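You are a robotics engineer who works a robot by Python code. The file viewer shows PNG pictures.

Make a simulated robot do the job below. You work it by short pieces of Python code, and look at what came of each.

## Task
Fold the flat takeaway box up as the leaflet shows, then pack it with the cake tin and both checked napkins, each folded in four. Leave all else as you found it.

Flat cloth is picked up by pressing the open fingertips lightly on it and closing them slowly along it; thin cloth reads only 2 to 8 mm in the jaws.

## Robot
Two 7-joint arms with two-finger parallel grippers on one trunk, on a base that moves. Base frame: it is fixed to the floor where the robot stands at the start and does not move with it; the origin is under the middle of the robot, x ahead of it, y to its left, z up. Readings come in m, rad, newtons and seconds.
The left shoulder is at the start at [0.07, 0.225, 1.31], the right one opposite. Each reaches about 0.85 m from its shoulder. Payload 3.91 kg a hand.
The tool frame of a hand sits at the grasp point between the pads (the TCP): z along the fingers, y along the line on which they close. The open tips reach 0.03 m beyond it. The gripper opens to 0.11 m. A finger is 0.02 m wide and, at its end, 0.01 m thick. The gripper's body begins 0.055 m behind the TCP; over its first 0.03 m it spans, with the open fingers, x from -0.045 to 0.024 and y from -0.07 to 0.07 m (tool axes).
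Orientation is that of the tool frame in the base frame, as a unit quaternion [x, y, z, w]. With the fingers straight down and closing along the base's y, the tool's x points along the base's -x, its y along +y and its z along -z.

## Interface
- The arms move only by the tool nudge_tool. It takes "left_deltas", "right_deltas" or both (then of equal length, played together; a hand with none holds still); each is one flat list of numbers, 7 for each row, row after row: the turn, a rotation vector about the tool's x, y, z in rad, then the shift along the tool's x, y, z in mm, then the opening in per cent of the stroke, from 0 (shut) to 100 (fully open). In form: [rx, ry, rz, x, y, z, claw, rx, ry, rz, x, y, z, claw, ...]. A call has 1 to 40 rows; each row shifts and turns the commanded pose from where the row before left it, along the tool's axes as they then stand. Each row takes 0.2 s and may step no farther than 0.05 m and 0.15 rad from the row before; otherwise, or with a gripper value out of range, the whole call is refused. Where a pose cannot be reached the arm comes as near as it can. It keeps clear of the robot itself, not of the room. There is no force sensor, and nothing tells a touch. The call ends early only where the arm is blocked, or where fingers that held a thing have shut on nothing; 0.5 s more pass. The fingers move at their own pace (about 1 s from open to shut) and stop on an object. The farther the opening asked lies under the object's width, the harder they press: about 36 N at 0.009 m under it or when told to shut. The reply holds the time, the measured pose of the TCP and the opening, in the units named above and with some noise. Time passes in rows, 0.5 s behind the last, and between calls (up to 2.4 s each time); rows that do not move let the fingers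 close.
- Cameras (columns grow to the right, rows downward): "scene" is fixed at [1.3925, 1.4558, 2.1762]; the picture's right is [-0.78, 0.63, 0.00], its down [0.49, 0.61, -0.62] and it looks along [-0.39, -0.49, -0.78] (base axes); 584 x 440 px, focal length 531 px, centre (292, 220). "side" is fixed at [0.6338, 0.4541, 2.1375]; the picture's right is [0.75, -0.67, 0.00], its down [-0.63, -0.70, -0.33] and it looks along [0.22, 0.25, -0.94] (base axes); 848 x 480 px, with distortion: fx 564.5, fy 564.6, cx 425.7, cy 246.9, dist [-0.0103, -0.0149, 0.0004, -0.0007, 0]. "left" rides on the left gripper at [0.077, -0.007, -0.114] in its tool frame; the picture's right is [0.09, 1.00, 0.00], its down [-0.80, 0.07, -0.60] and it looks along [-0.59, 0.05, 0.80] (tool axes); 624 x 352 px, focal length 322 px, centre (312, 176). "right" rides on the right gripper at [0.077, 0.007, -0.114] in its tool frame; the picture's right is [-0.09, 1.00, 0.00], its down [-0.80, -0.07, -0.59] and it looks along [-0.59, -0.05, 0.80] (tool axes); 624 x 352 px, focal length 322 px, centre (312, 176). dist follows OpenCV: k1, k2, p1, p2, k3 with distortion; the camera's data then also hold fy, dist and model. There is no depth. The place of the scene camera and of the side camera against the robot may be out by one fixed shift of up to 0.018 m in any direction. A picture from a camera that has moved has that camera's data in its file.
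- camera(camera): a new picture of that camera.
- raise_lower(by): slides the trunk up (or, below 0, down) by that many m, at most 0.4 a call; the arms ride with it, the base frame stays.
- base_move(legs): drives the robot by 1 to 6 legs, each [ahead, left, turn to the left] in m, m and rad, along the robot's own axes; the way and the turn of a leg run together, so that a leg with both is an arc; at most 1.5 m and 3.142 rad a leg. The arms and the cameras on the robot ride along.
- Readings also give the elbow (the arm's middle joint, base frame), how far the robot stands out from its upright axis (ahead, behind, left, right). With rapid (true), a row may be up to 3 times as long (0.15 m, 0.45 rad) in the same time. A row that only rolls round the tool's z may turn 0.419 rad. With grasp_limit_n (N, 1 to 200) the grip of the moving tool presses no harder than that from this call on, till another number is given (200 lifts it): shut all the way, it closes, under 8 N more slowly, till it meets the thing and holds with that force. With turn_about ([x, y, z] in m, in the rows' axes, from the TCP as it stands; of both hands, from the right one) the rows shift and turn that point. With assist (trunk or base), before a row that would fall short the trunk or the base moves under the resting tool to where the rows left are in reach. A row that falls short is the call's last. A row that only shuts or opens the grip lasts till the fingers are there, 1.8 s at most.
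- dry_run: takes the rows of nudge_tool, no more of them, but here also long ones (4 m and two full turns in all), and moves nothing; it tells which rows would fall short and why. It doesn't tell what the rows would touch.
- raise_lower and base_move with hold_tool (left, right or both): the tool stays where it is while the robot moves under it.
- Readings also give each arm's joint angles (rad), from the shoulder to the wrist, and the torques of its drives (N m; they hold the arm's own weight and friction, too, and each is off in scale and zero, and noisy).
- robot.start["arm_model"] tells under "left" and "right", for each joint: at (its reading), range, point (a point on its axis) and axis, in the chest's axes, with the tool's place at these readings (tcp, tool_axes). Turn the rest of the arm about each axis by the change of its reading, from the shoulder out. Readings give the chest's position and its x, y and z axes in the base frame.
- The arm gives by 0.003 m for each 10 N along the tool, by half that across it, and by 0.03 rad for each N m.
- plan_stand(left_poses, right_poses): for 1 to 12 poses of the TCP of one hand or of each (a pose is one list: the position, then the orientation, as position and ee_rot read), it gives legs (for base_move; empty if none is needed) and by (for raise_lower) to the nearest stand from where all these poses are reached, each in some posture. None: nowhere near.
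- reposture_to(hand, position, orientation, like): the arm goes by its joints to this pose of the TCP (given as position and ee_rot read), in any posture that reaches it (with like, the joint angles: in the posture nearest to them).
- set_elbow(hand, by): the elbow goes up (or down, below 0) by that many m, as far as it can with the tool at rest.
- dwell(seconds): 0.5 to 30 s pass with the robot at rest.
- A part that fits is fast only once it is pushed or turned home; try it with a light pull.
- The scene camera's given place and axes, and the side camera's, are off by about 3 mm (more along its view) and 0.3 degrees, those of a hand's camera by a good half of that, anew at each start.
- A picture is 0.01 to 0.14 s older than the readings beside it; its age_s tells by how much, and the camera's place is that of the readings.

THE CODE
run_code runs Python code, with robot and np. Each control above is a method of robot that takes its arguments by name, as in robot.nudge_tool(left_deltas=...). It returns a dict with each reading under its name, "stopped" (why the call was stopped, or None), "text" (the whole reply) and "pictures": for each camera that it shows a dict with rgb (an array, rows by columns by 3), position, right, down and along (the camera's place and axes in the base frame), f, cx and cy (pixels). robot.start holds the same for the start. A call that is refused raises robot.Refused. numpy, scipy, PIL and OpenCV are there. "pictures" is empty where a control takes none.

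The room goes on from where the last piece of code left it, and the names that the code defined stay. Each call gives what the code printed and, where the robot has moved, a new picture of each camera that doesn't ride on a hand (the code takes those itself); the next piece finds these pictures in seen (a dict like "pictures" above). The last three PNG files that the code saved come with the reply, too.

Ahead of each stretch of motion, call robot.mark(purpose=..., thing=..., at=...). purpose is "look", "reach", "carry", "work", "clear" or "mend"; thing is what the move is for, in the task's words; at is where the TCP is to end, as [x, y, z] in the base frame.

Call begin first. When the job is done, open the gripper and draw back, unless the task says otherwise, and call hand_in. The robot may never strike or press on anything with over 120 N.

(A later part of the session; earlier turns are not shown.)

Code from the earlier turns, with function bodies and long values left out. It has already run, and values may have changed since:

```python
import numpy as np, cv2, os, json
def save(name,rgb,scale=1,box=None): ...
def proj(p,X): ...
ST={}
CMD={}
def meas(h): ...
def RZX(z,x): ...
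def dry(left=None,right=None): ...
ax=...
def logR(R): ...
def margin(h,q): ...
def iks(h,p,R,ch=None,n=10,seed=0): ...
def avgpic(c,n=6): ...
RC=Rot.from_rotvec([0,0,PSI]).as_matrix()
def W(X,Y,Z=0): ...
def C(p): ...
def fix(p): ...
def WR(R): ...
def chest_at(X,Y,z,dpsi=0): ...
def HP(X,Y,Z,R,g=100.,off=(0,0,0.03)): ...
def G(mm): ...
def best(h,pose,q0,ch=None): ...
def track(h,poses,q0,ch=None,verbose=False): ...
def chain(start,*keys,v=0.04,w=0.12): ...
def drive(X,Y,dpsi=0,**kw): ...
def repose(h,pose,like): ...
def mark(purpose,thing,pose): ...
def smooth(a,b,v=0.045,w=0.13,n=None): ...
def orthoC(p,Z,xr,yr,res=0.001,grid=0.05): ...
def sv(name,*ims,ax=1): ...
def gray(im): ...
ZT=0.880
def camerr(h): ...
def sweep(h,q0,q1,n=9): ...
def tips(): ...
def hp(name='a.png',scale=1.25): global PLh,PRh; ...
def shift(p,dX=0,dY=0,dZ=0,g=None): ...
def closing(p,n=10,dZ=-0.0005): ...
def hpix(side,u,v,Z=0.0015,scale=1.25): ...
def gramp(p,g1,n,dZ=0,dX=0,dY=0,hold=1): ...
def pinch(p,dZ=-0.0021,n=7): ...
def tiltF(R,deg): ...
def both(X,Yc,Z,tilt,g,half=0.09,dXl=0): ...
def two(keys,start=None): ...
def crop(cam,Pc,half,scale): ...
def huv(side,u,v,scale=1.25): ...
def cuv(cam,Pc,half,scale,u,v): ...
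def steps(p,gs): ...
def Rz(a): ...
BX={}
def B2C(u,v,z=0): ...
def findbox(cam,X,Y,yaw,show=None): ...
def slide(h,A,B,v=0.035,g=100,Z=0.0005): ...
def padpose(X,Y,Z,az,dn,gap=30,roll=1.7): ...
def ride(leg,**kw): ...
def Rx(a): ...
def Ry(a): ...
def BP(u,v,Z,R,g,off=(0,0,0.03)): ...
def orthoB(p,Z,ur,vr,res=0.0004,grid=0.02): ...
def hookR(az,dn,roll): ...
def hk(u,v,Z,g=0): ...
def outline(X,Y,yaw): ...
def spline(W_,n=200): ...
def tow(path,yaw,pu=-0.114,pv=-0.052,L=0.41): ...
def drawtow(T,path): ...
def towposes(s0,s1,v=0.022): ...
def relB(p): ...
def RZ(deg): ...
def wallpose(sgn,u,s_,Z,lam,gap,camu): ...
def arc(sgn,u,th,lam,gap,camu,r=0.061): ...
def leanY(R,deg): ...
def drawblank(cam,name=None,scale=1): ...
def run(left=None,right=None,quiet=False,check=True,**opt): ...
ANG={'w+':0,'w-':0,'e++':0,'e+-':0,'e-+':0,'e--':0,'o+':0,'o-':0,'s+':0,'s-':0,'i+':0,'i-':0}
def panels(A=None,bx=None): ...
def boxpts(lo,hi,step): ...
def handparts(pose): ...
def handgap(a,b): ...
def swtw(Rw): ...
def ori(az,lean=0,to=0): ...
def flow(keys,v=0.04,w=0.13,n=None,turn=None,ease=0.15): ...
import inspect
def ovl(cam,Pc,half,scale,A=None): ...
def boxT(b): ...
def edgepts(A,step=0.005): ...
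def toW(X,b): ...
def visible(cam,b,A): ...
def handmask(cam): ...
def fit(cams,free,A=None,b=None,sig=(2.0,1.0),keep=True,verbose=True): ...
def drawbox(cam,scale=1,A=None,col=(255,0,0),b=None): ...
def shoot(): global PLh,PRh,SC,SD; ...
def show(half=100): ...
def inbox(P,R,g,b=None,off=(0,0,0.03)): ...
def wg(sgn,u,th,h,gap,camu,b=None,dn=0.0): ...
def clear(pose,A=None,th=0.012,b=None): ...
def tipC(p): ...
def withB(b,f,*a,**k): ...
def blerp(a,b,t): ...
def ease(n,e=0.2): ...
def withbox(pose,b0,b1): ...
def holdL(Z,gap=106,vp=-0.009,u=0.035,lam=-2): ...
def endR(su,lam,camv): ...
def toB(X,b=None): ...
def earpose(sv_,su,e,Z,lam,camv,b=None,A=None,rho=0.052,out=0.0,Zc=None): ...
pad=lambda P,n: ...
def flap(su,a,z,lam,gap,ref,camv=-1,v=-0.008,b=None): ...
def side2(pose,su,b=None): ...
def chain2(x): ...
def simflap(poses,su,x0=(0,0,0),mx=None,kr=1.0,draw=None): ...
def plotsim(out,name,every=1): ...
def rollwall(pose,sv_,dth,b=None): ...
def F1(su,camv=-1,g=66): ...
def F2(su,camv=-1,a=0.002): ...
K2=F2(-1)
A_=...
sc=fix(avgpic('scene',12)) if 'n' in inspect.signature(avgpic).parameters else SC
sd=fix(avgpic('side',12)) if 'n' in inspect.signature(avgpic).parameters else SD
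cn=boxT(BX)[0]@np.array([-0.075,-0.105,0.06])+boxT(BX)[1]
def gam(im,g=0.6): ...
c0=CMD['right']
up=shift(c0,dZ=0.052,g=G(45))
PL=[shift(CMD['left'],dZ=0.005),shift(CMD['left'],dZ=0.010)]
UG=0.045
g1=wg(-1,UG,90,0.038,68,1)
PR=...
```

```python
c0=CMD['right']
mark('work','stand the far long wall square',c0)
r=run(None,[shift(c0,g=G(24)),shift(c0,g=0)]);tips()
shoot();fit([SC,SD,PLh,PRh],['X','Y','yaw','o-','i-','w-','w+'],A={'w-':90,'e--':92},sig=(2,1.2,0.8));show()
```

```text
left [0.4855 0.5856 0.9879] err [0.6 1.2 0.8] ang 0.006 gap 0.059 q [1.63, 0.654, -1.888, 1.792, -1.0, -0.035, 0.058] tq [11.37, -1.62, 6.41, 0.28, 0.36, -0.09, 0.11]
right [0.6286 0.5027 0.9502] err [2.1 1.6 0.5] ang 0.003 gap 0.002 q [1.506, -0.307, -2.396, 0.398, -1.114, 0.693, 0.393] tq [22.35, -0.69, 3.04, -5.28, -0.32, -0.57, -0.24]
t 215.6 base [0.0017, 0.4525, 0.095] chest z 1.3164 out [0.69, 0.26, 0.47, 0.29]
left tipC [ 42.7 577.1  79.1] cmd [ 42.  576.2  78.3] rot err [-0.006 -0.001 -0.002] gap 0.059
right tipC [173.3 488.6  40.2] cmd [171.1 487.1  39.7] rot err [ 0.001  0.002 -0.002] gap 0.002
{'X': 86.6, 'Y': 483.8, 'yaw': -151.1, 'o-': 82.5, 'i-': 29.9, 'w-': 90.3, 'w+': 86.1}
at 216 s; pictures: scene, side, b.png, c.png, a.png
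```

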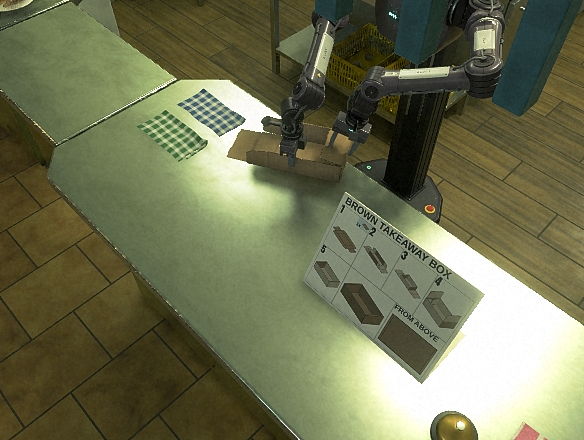

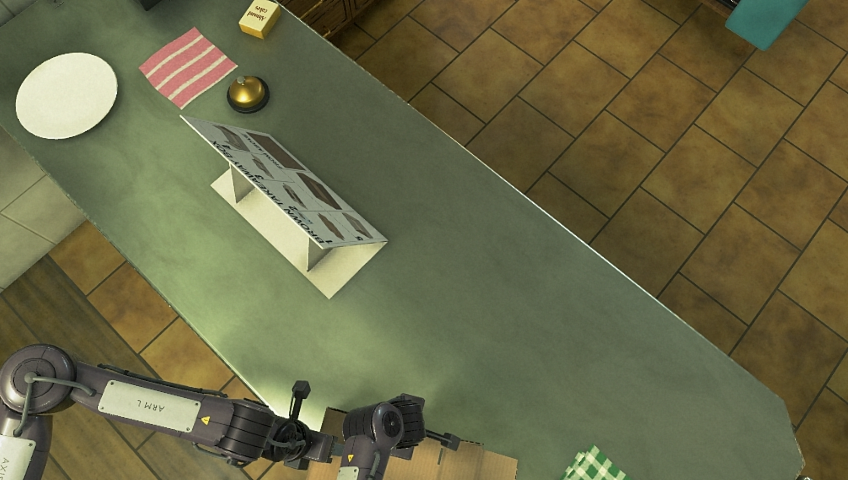

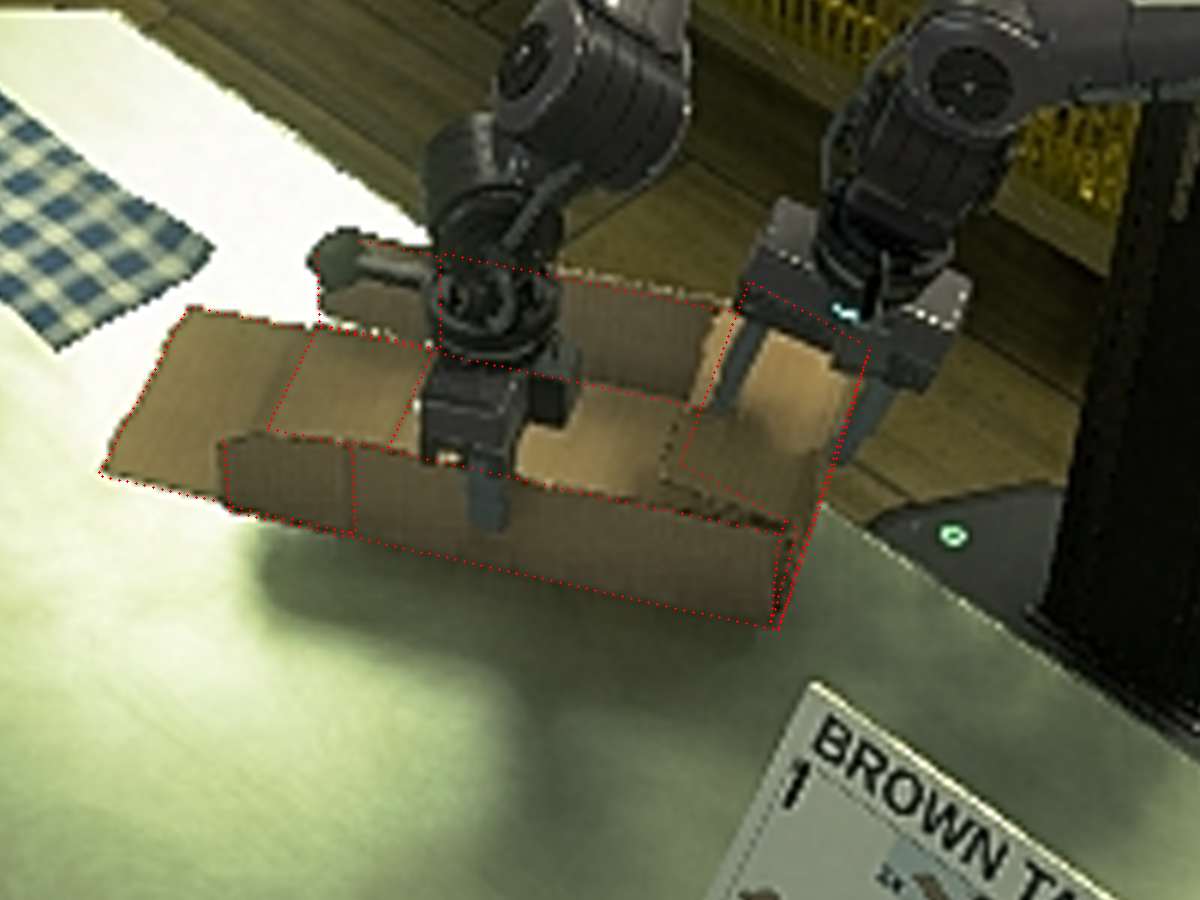

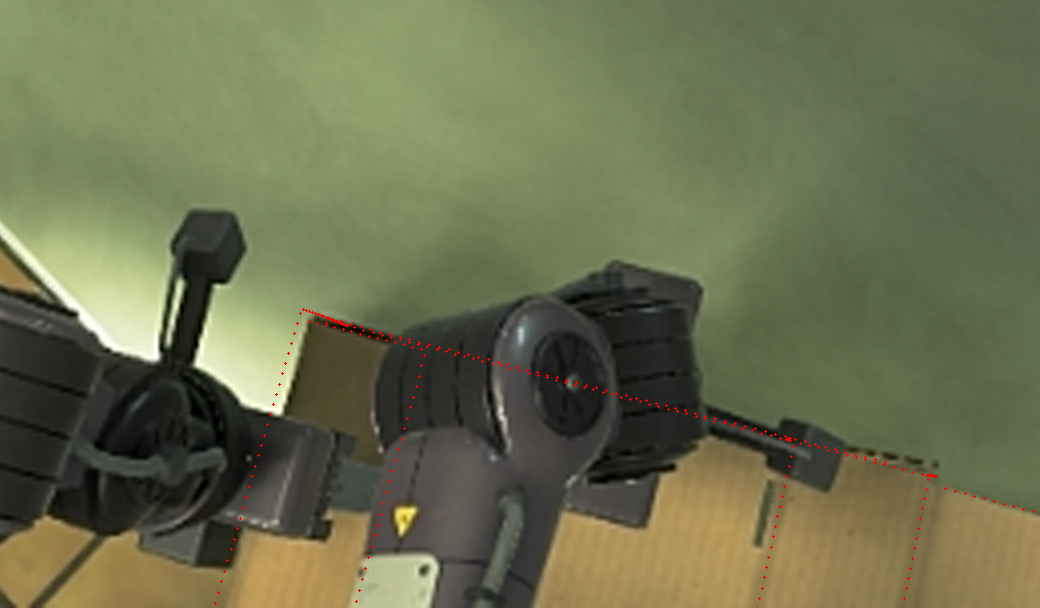

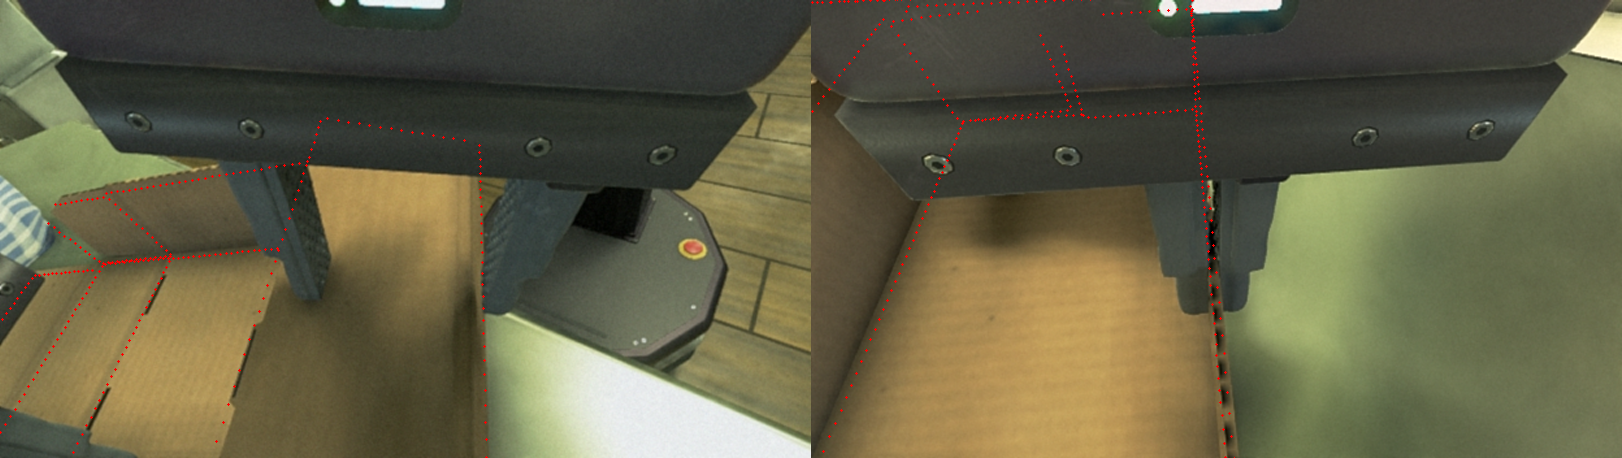

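```python
ANG.update({'o-':88})
K2=F2(-1,a=0.002)
Pb=flow([CMD['left']]+K2[3:6],v=0.009,w=0.09)
for p in Pb: print(tipC(p),round(p[2]*1.1),handgap(p,CMD['right']))
mark('work','fold the inner wall down into the box',K2[-1])
r=run(Pb);tips()
shoot();fit([SC,SD,PLh,PRh],['X','Y','yaw','o-','s-','i-','w+'],A={'o-':90,'s-':62,'i-':58},sig=(3,1.5,0.8));show()
```

```text
[ 45. 574.  74.] 60 0.049
[ 47. 572.  69.] 60 0.046
[ 47. 572.  63.] 59 0.041
[ 47. 572.  58.] 58 0.033
[ 47. 572.  53.] 56 0.027
[ 46. 573.  46.] 54 0.024
[ 46. 574.  41.] 52 0.023
left [0.4942 0.5765 0.9517] err [0.7 0.4 0.7] ang 0.003 gap 0.0515 q [1.604, 0.344, -1.948, 1.491, -1.208, 0.058, 0.084] tq [12.68, -0.65, 5.83, -0.12, -0.15, -0.08, 0.09]
right [0.629  0.502  0.9502] err [2.5 0.9 0.5] ang 0.005 gap 0.002 q [1.506, -0.307, -2.396, 0.396, -1.114, 0.693, 0.393] tq [21.58, -1.65, 3.3, -4.83, -0.26, -0.3, -0.22]
t 217.8 base [0.0017, 0.4525, 0.095] chest z 1.3164 out [0.69, 0.26, 0.39, 0.29]
left tipC [ 46.4 574.7  41.7] cmd [ 45.7 574.3  41. ] rot err [-0.     0.002 -0.003] gap 0.0515
right tipC [173.6 487.9  40.2] cmd [171.1 487.1  39.7] rot err [ 0.001  0.002 -0.004] gap 0.002
{'X': 86.1, 'Y': 482.9, 'yaw': -150.7, 'o-': 88.8, 's-': 58.9, 'i-': 64.7, 'w+': 90.9}
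at 218 s; pictures: scene, side, b.png, c.png, a.png
```

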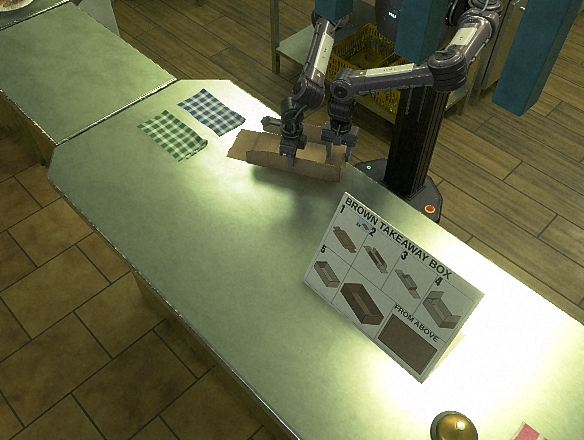

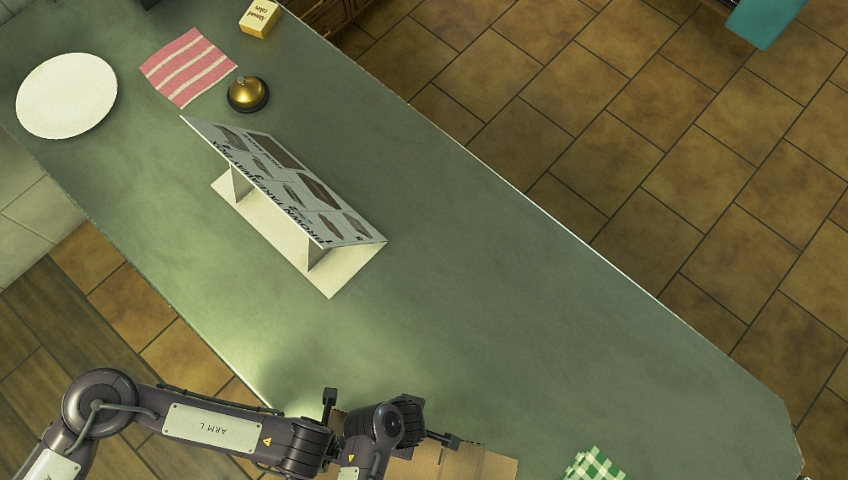

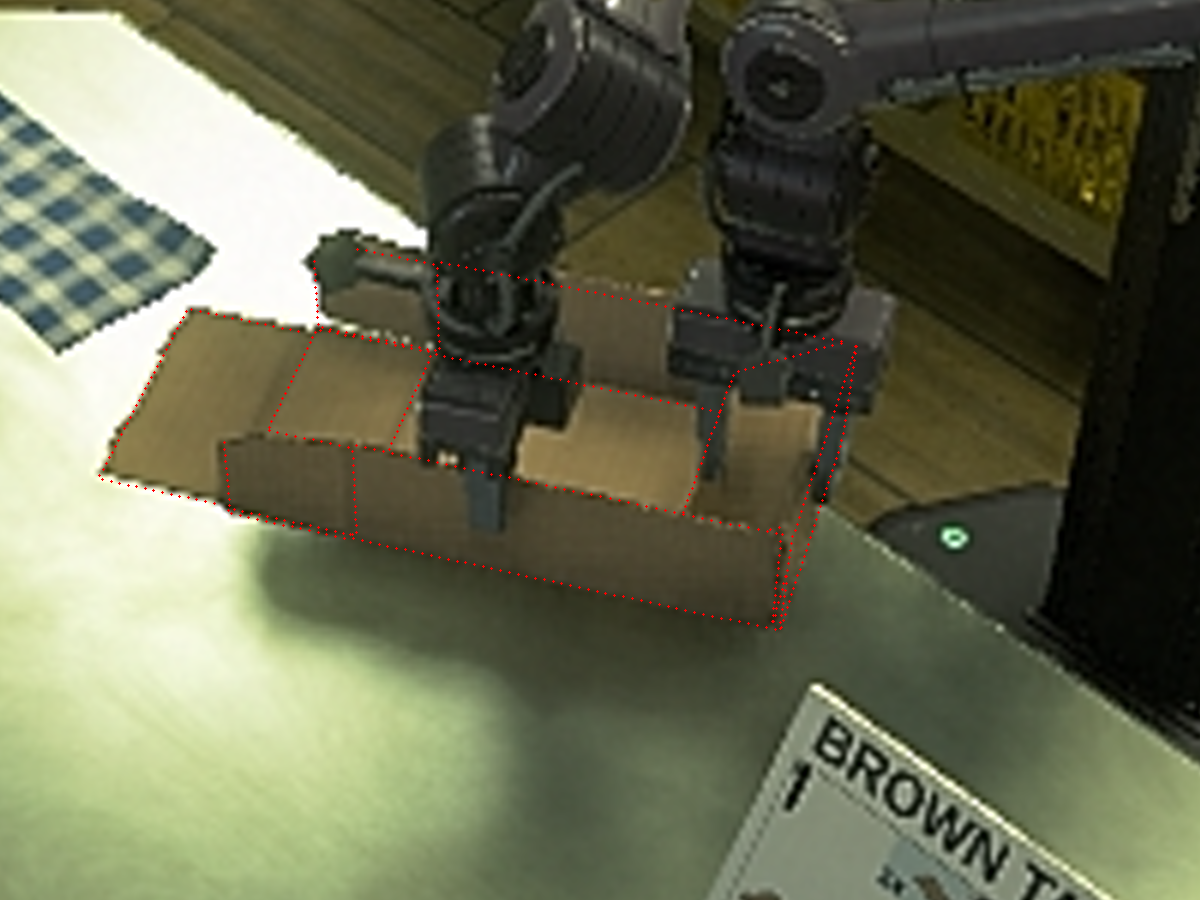

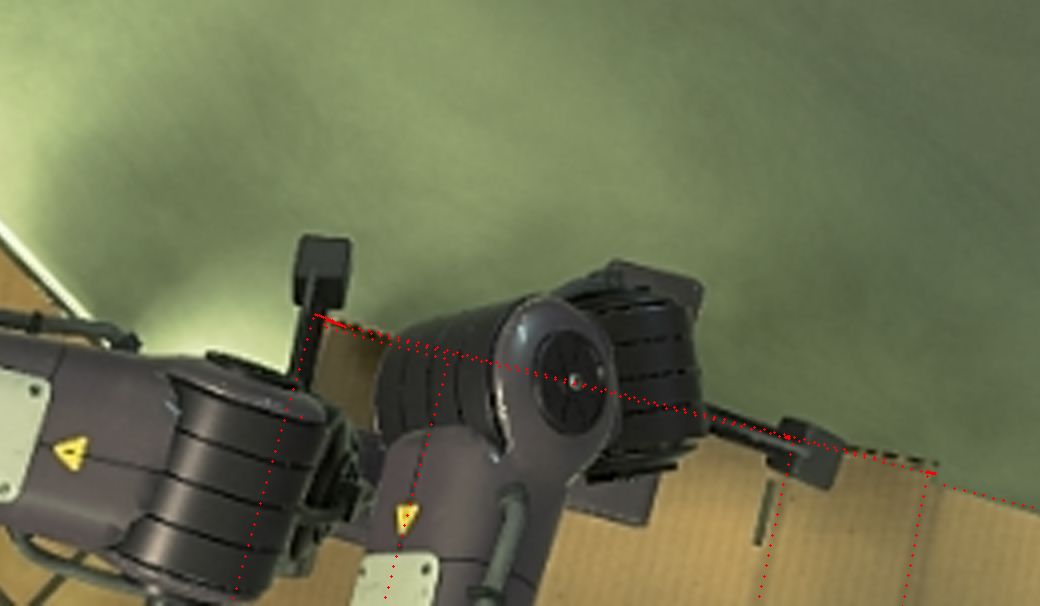

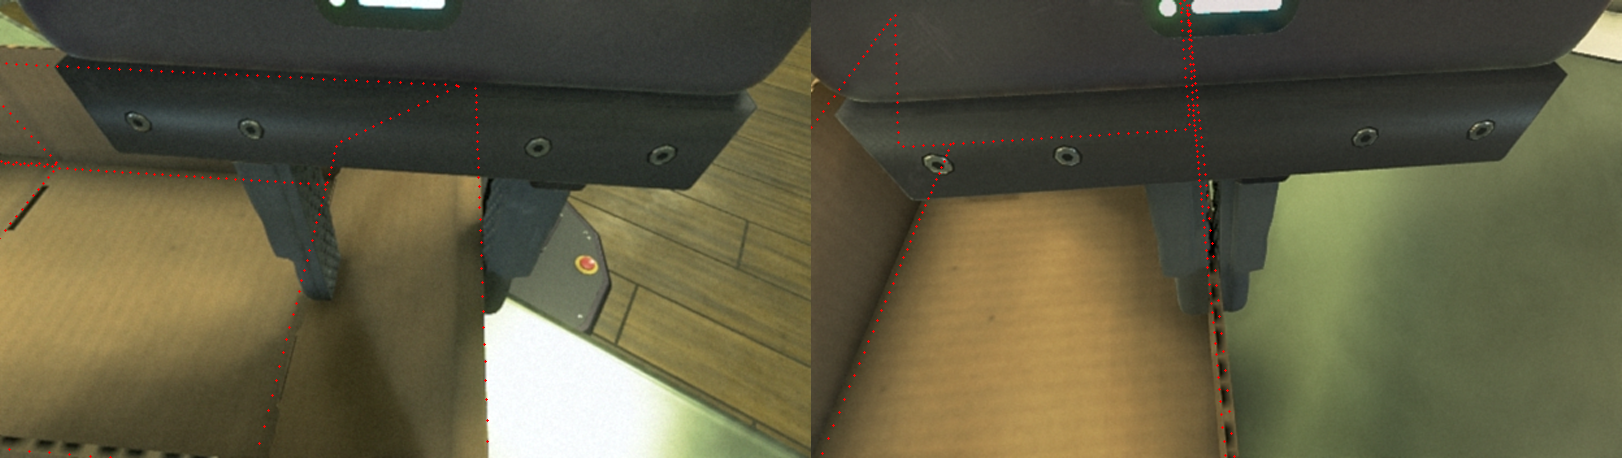

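```python
K=[(0.036,48),(0.031,42),(0.027,36),(0.024,30),(0.022,24),(0.021,19),(0.020,14)]
Pc=[flap(-1,0.002,z,0,g,'out') for z,g in K]
r=run(Pc+[Pc[-1]]);tips()
shoot();fit([SC,SD,PLh,PRh],['X','Y','yaw','o-','w+'],A={'o-':90,'s-':85,'i-':90},sig=(2,0.8));show()
save('a.png',cv2.resize(gam(avgpic('left')['rgb'][::-1,::-1],0.7),None,fx=2.2,fy=2.2,interpolation=cv2.INTER_CUBIC))
```

```text
left [0.4844 0.5882 0.9372] err [ 2.7 -2.2  7.2] ang 0.023 gap 0.02 q [1.578, 0.407, -1.958, 1.545, -1.161, 0.01, 0.08] tq [7.76, -0.08, 2.28, 0.16, -1.87, -0.27, 0.03]
right [0.6288 0.5013 0.9502] err [2.3 0.2 0.5] ang 0.004 gap 0.002 q [1.506, -0.305, -2.389, 0.401, -1.114, 0.684, 0.389] tq [21.79, -2.74, 4.16, -4.35, -0.45, 0.2, -0.13]
t 219.6 base [0.0018, 0.4524, 0.093] chest z 1.3165 out [0.69, 0.26, 0.4, 0.29]
left tipC [ 38.1 586.6  27.2] cmd [ 35.3 589.7  20. ] rot err [-0.02  -0.01  -0.003] gap 0.02
right tipC [173.5 487.2  40.2] cmd [171.1 487.1  39.7] rot err [ 0.002 -0.004  0.   ] gap 0.002
{'X': 86.7, 'Y': 481.7, 'yaw': -150.5, 'o-': 85.9, 'w+': 87.3}
at 220 s; pictures: scene, side, b.png, c.png, a.png
```

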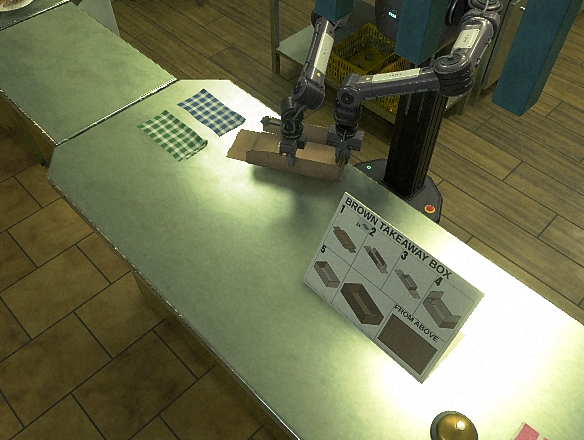

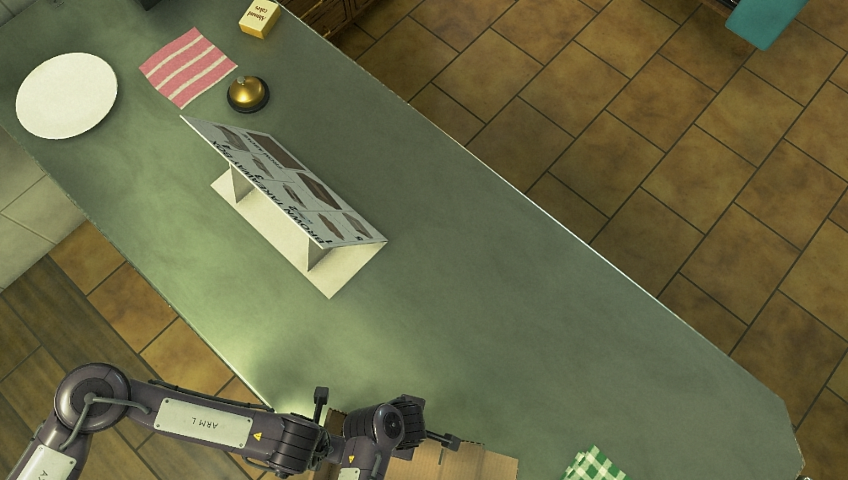

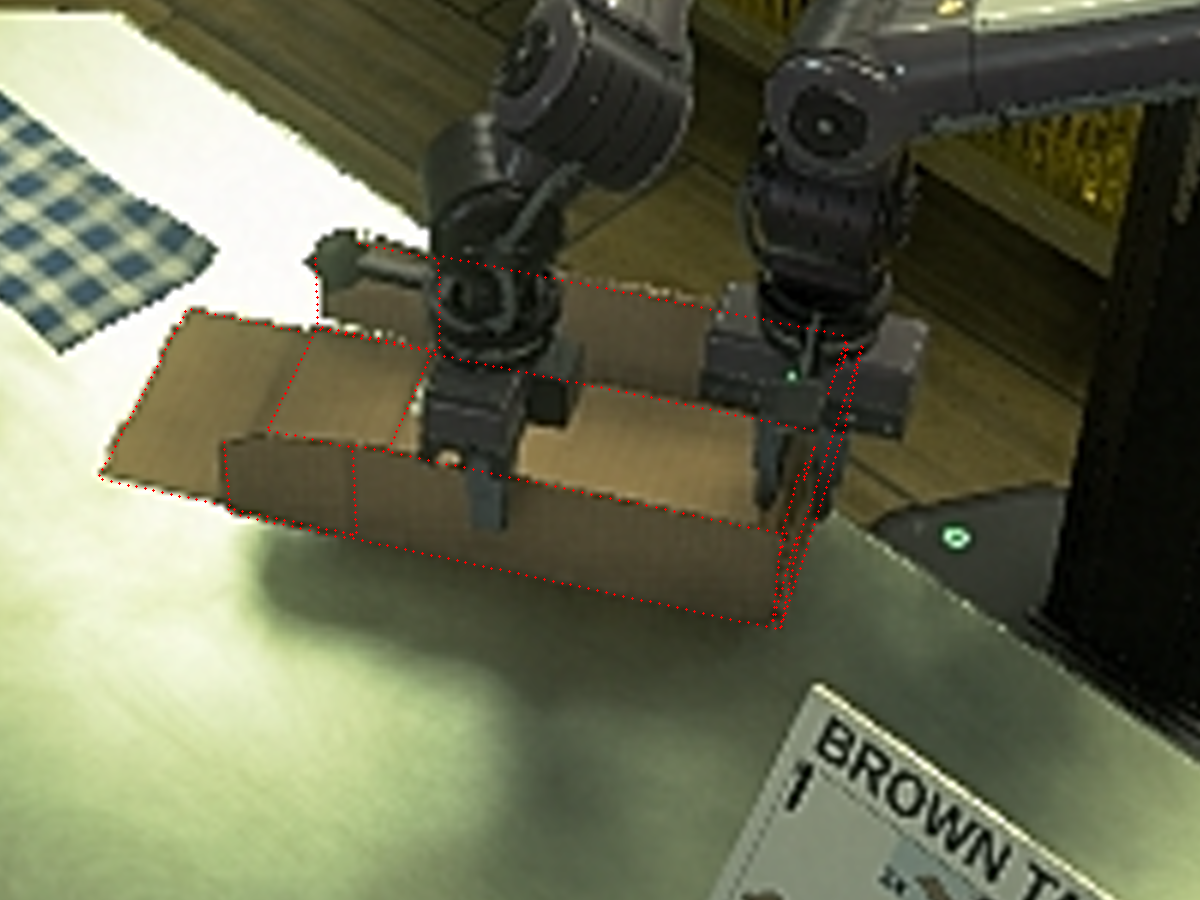

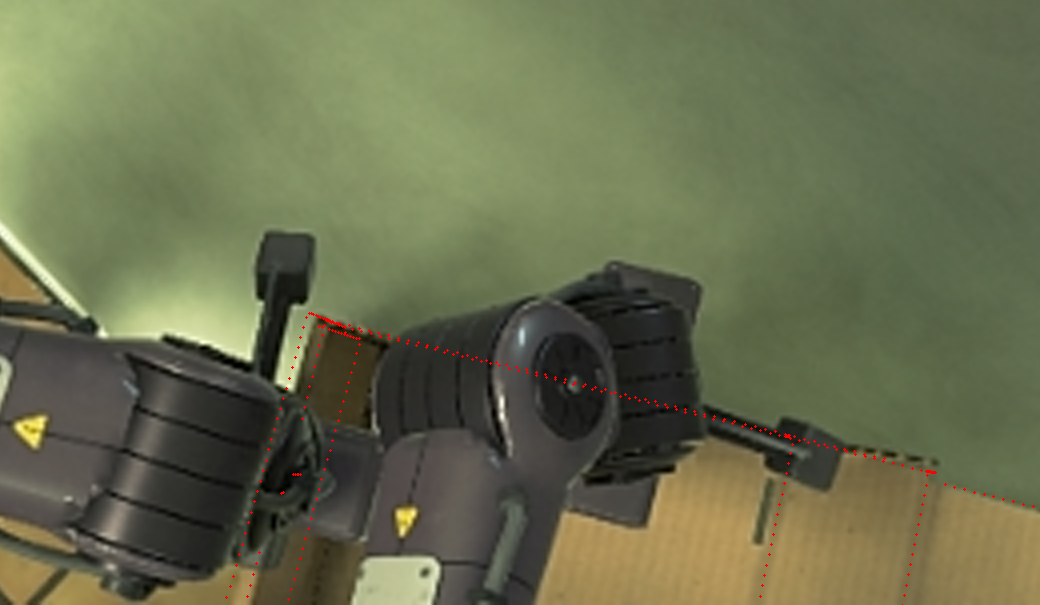

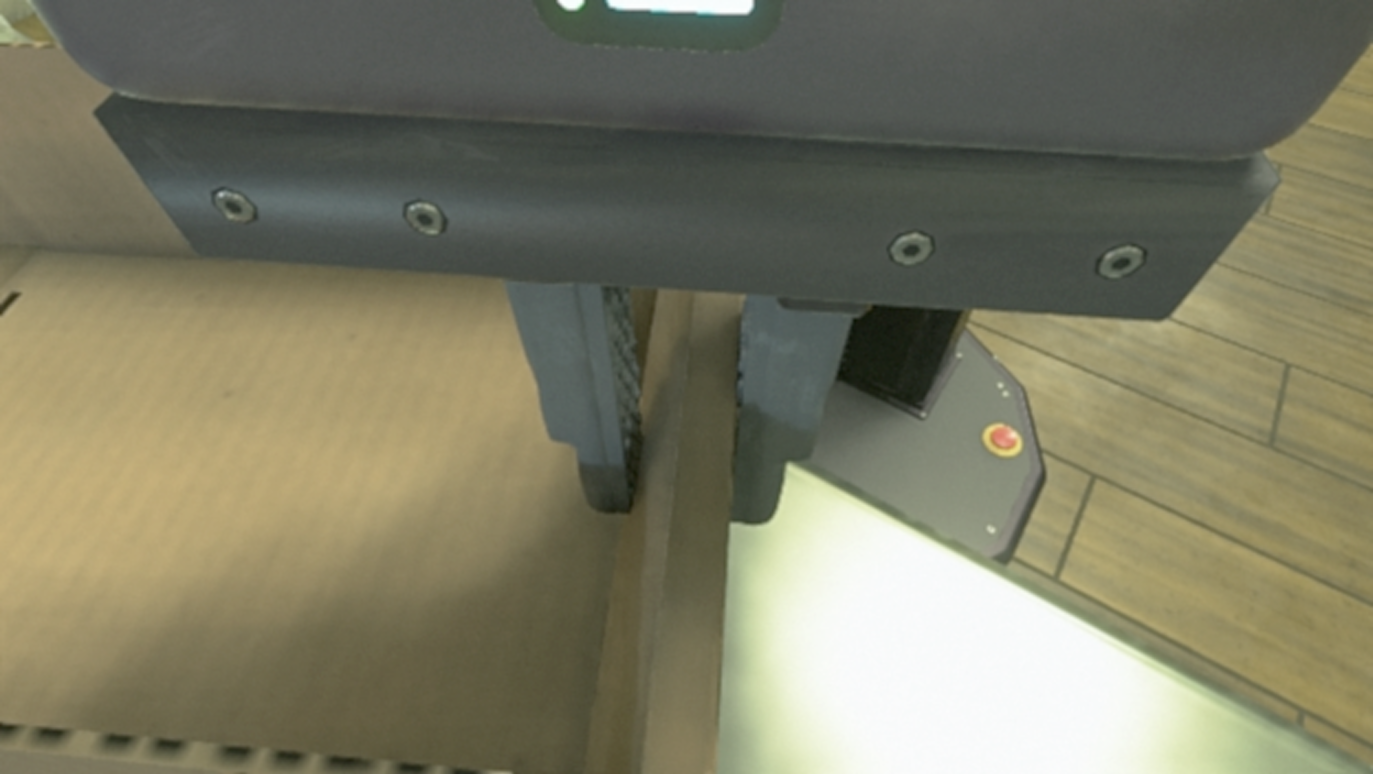

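```python
Pd=[flap(-1,0.002,z,0,g,'out') for z,g in [(0.025,14),(0.029,14),(0.032,14)]]
r=run(Pd);tips()
shoot();fit([SC,SD,PLh,PRh],['X','Y','yaw','o-','w+'],A={'o-':90,'s-':85,'i-':90},sig=(2,0.8));show()
save('a.png',cv2.resize(gam(avgpic('left')['rgb'][::-1,::-1],0.7),None,fx=2.2,fy=2.2,interpolation=cv2.INTER_CUBIC))
print(r['text'])
```

```text
left [0.4823 0.5903 0.9407] err [ 0.2  1.1 -1.3] ang 0.011 gap 0.0187 q [1.585, 0.407, -1.955, 1.553, -1.182, 0.014, 0.089] tq [13.4, -1.66, 6.58, -0.26, -0.46, 0.08, 0.09]
right [0.6277 0.5033 0.9514] err [1.2 2.2 1.7] ang 0.015 gap 0.002 q [1.51, -0.302, -2.386, 0.403, -1.115, 0.698, 0.386] tq [21.55, -1.23, 2.83, -5.13, -0.25, -0.61, -0.07]
t 220.6 base [0.0017, 0.4526, 0.095] chest z 1.3163 out [0.69, 0.26, 0.4, 0.29]
left tipC [ 36.1 589.3  30.7] cmd [ 35.6 588.4  32. ] rot err [-0.009 -0.006 -0.003] gap 0.0187
right tipC [172.2 489.6  41.4] cmd [171.1 487.1  39.7] rot err [0.011 0.01  0.002] gap 0.002
{'X': 83.2, 'Y': 482.7, 'yaw': -150.0, 'o-': 88.5, 'w+': 91.8}
time_s: 220.6
left_position: [0.4823, 0.5903, 0.9407]
left_ee_rot: [0.954, 0.298, 0.002, 0.005]
left_finger_gap: 0.0187
left_joint angles: [1.585, 0.407, -1.955, 1.553, -1.182, 0.014, 0.089]
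left_joint torques: [13.4, -1.66, 6.58, -0.26, -0.46, 0.08, 0.09]
left_elbow: [0.324, 0.81, 1.313]
right_position: [0.6277, 0.5033, 0.9514]
right_ee_rot: [0.886, -0.463, -0.007, -0.002]
right_finger_gap: 0.002
right_joint angles: [1.51, -0.302, -2.386, 0.403, -1.115, 0.698, 0.386]
right_joint torques: [21.55, -1.23, 2.83, -5.13, -0.25, -0.61, -0.07]
right_elbow: [0.364, 0.363, 1.285]
left joints allow a turn about the tool's z of: [3.316, -2.967]
trunk travel left (down, up): [-0.812, 0.128]
robot x, y, heading: [0.0017, 0.4526, 0.095]
stands out: [0.69, 0.26, 0.4, 0.29]
chest position: [0.0096, 0.4536, 1.3163]
chest axes: [[0.9956, 0.0936, -0.005], [-0.0936, 0.9956, -0.0008], [0.0049, 0.0013, 1.0]]
at 221 s; pictures: scene, side, b.png, c.png, a.png
```

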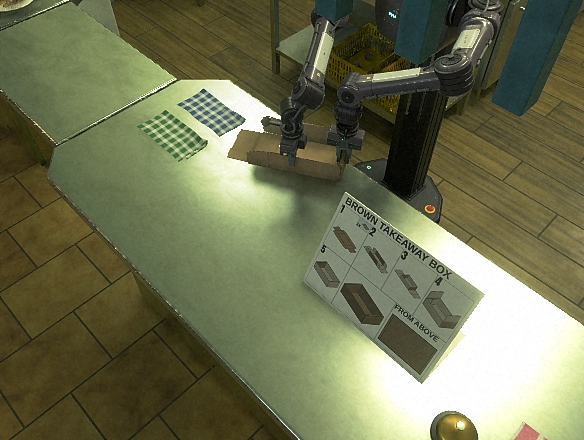

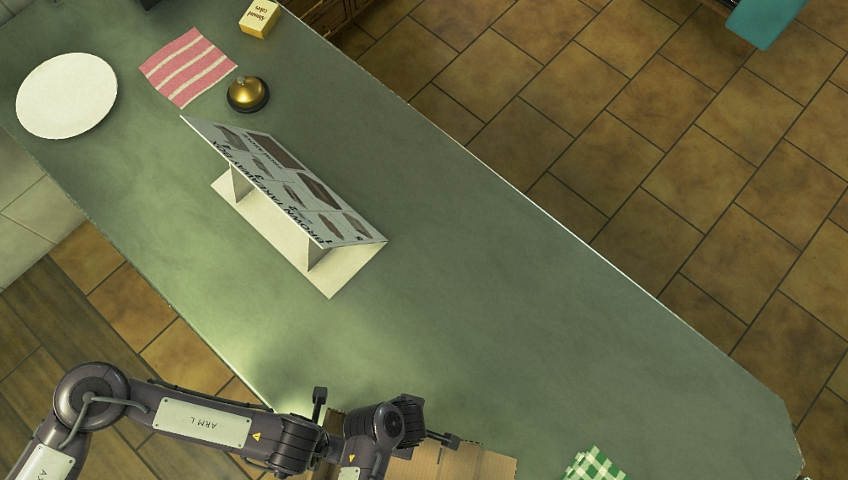

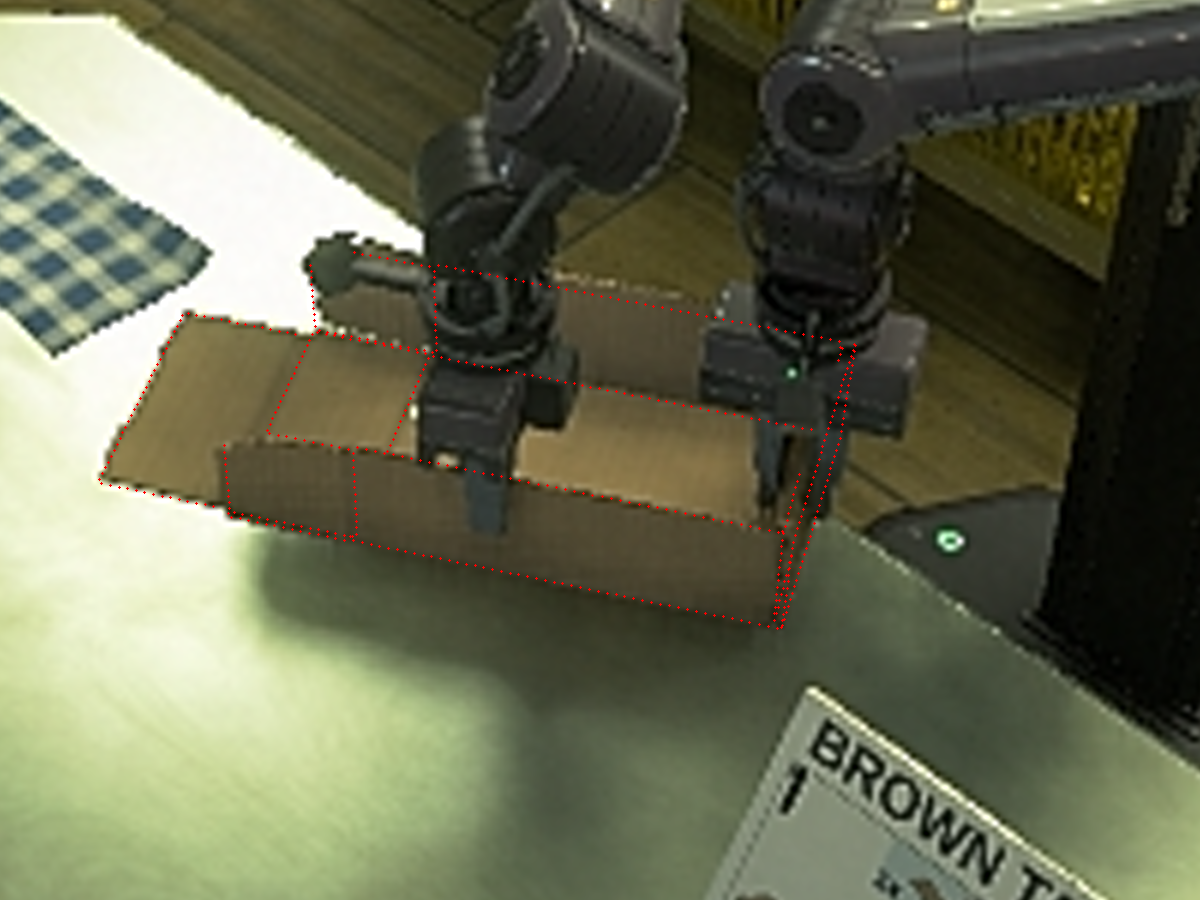

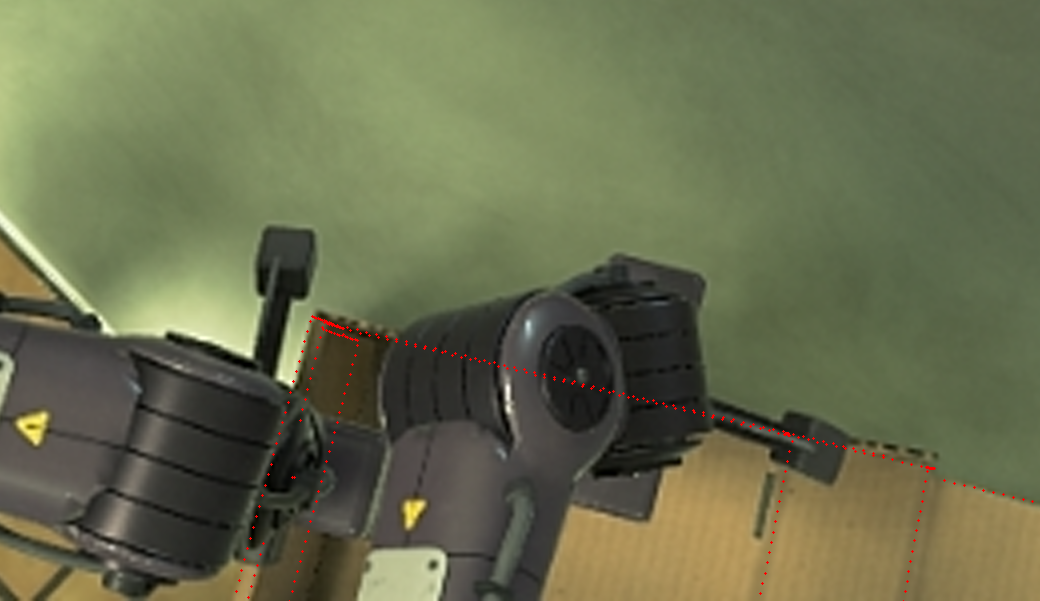

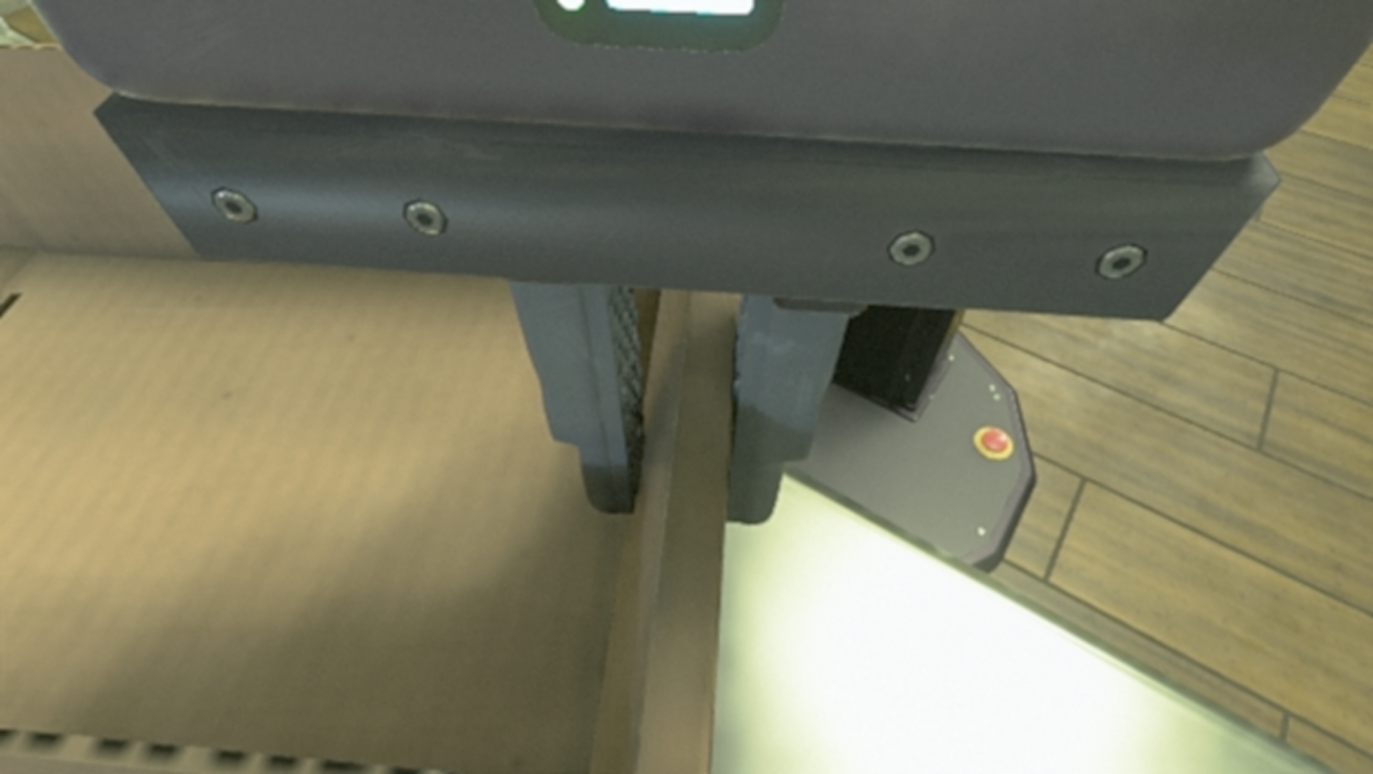

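```python
Lc=avgpic('left',16) if 'n' in inspect.signature(avgpic).parameters else avgpic('left')
im=Lc['rgb'][::-1,::-1].astype(np.float32)
x0,y0=240,120
sub=im[y0:352,x0:360];sub=np.clip((sub-sub.min())/(np.percentile(sub,70)*1.25-sub.min()),0,1)
save('a.png',cv2.resize((255*sub).astype(np.uint8),None,fx=5,fy=5,interpolation=cv2.INTER_CUBIC))
# profile across the wall in tool coords
p,R=meas('left')
def ray_tool(cam,x,y):
    d=np.array(cam['along'])+np.array(cam['right'])*(x-cam['cx'])/cam['f']+np.array(cam['down'])*(y-cam['cy'])/cam['f'];return np.array(cam['position']),d
import matplotlib;matplotlib.use('Agg');import matplotlib.pyplot as plt
fig,ax=plt.subplots(2,1,figsize=(11,8))
for a_,Zp in zip(ax,(0.080,0.006)):
    for xt in ((0.028,0.036,0.045) if Zp>0.05 else (0.02,0.035,0.048,0.06)):
        ys=np.arange(-0.035,0.035,0.0002);zt=(p[2]-(ZT+Zp))
        X=p+np.c_[np.full_like(ys,xt),ys,np.full_like(ys,zt)]@R.T;u=proj(Lc,X).astype(np.float32)
        v=cv2.remap(Lc['rgb'].astype(np.float32),u[:,:1],u[:,1:],cv2.INTER_LINEAR)[:,0].mean(1);a_.plot(ys*1000,v,label=str(xt))
    a_.legend();a_.grid();a_.set_ylim(20,170);a_.set_title('Z=%.3f'%Zp)
fig.savefig('b.png');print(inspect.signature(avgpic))
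```

```text
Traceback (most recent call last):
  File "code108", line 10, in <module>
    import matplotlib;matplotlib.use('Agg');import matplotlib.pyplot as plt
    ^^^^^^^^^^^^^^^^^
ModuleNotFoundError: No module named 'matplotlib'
at 221 s; pictures: a.png
```

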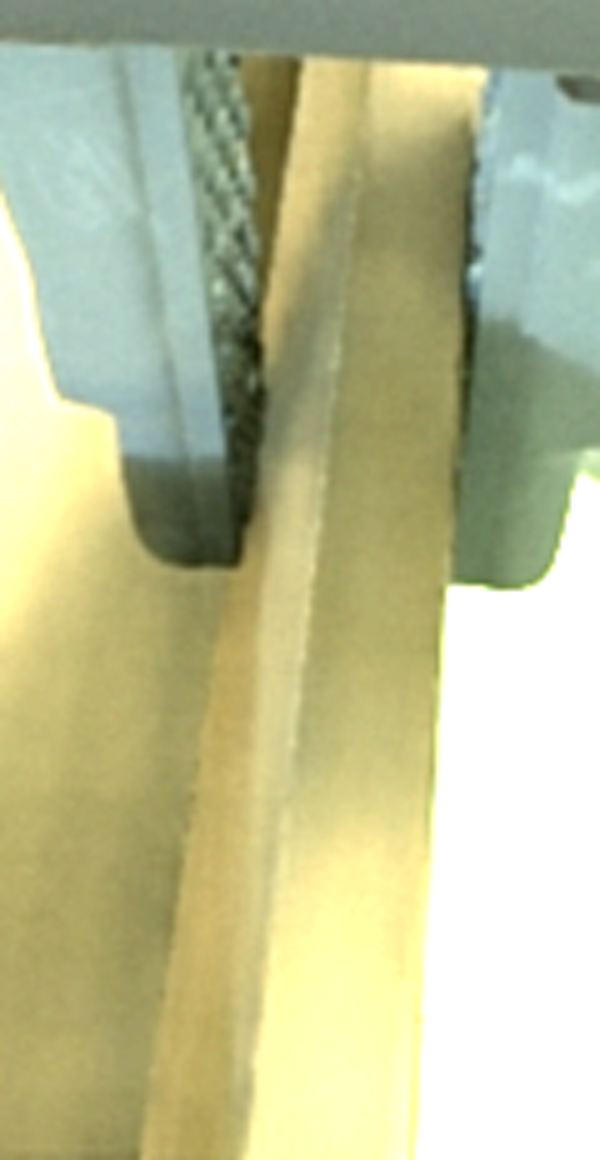

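```python
def toolray(px,py,cam=Lc,h='left',x0=240,y0=120,s=5):
    x=623-(x0+(px+.5)/s-.5);y=351-(y0+(py+.5)/s-.5);o,d=ray_tool(cam,x,y);p,R=meas(h);return R.T@(o-p),R.T@d
p,R=meas('left')
for nm,pts,Zp in (('foot',[(218,610),(180,880),(143,1155)],0.006),('B',[(300,60),(265,330),(255,650),(232,1100)],0.076),('C',[(368,65),(330,450),(290,790),(245,1100)],0.081),('D',[(490,70),(445,590),(413,1155)],0.079),('inner pad tip',[(238,560)],None),('outer pad tip',[(455,583)],None)):
    for q in pts:
        o,d=toolray(*q);zt=0.03 if Zp is None else p[2]-(ZT+Zp);P=o+d*(zt-o[2])/d[2];print(nm,q,(P*1000).round(1))
print((RC.T@R).round(3),o)
```

```text
foot (218, 610) [ 0.3 15.6 54.7]
foot (180, 880) [30.3 15.3 54.7]
foot (143, 1155) [55.3 14.9 54.7]
B (300, 60) [-18.7   6.4 -15.3]
B (265, 330) [  9.3   5.9 -15.3]
B (255, 650) [ 34.7   3.4 -15.3]
B (232, 1100) [ 61.2   1.3 -15.3]
C (368, 65) [-13.8   0.2 -20.3]
C (330, 450) [ 22.1  -0.4 -20.3]
C (290, 790) [ 45.3  -0.3 -20.3]
C (245, 1100) [ 61.9   0.2 -20.3]
D (490, 70) [-16.1  -9.7 -18.3]
D (445, 590) [ 30.7  -8.7 -18.3]
D (413, 1155) [ 63.4  -8.9 -18.3]
inner pad tip (238, 560) [ 6.1 11.1 30. ]
outer pad tip (455, 583) [  6.6 -10.4  30. ]
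[[ 0.872  0.489  0.006]
 [ 0.489 -0.872 -0.009]
 [ 0.001  0.011 -1.   ]] [ 0.07705282 -0.00715824 -0.11441906]
at 221 s; pictures: none, as the robot has not moved
```

```python
BX.update(X=0.0862,Y=0.4828,yaw=np.radians(-150.6))
Pd=[flap(-1,-0.006+0.0,0.0285,0,14,'out')]
c0=CMD['left']
def cen(a,z,g): return inbox([-0.008,-(0.123+a),z],endR(-1,0,-1),g)
print(toB(C(c0[0]+c0[1][:,2]*0.03)).round(4))
Pd=[cen(-0.006,0.029,24),cen(-0.008,0.029,34),cen(-0.012,0.028,36),cen(-0.0145,0.022,36),cen(-0.015,0.014,36),cen(-0.015,0.009,36)]
mark('work','press the inner wall out against the ears',Pd[-1])
r=run(Pd);tips()
Lc=avgpic('left');save('b.png',cv2.resize(gam(Lc['rgb'][::-1,::-1],0.7),None,fx=2,fy=2,interpolation=cv2.INTER_CUBIC))
Pe=[cen(0.002-g/2000,0.009,g) for g in (31,26,21,16,12,12)]
r=run(Pe);tips()
Lc=avgpic('left');save('a.png',cv2.resize(gam(Lc['rgb'][::-1,::-1],0.7),None,fx=2,fy=2,interpolation=cv2.INTER_CUBIC))
```

```text
[-0.0078 -0.1169  0.032 ]
left [0.4877 0.5827 0.9191] err [0.4 0.7 0.1] ang 0.005 gap 0.036 q [1.564, 0.351, -1.995, 1.489, -1.14, 0.021, 0.086] tq [13.0, -0.83, 5.87, 0.0, 0.01, -0.13, 0.12]
right [0.6286 0.5023 0.9504] err [2.1 1.2 0.7] ang 0.003 gap 0.002 q [1.515, -0.304, -2.382, 0.408, -1.124, 0.682, 0.387] tq [21.82, -0.93, 3.62, -6.02, 0.04, -0.2, -0.16]
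t 222.2 base [0.0017, 0.4525, 0.095] chest z 1.3141 out [0.69, 0.26, 0.39, 0.29]
left tipC [ 40.7 581.4   9.1] cmd [ 40.2 580.8   9. ] rot err [-0.002 -0.002 -0.004] gap 0.036
right tipC [173.3 488.2  40.4] cmd [171.1 487.1  39.7] rot err [ 0.001  0.002 -0.002] gap 0.002
left [0.4819 0.5909 0.9193] err [ 0.9 -0.2  0.3] ang 0.008 gap 0.014 q [1.566, 0.387, -1.997, 1.527, -1.133, 0.007, 0.086] tq [12.64, -1.12, 5.7, -0.26, -0.52, -0.03, 0.16]
right [0.6288 0.5025 0.9502] err [2.3 1.4 0.5] ang 0.002 gap 0.002 q [1.513, -0.304, -2.381, 0.408, -1.122, 0.679, 0.387] tq [21.95, -1.43, 3.1, -4.96, -0.27, -0.08, -0.16]
t 223.4 base [0.0017, 0.4525, 0.095] chest z 1.3146 out [0.69, 0.26, 0.4, 0.29]
left tipC [ 35.7 589.9   9.3] cmd [ 34.8 590.4   9. ] rot err [-0.007 -0.004 -0.002] gap 0.014
right tipC [173.5 488.3  40.2] cmd [171.1 487.1  39.7] rot err [ 0.     0.    -0.002] gap 0.002
at 223 s; pictures: scene, side, b.png, a.png
```

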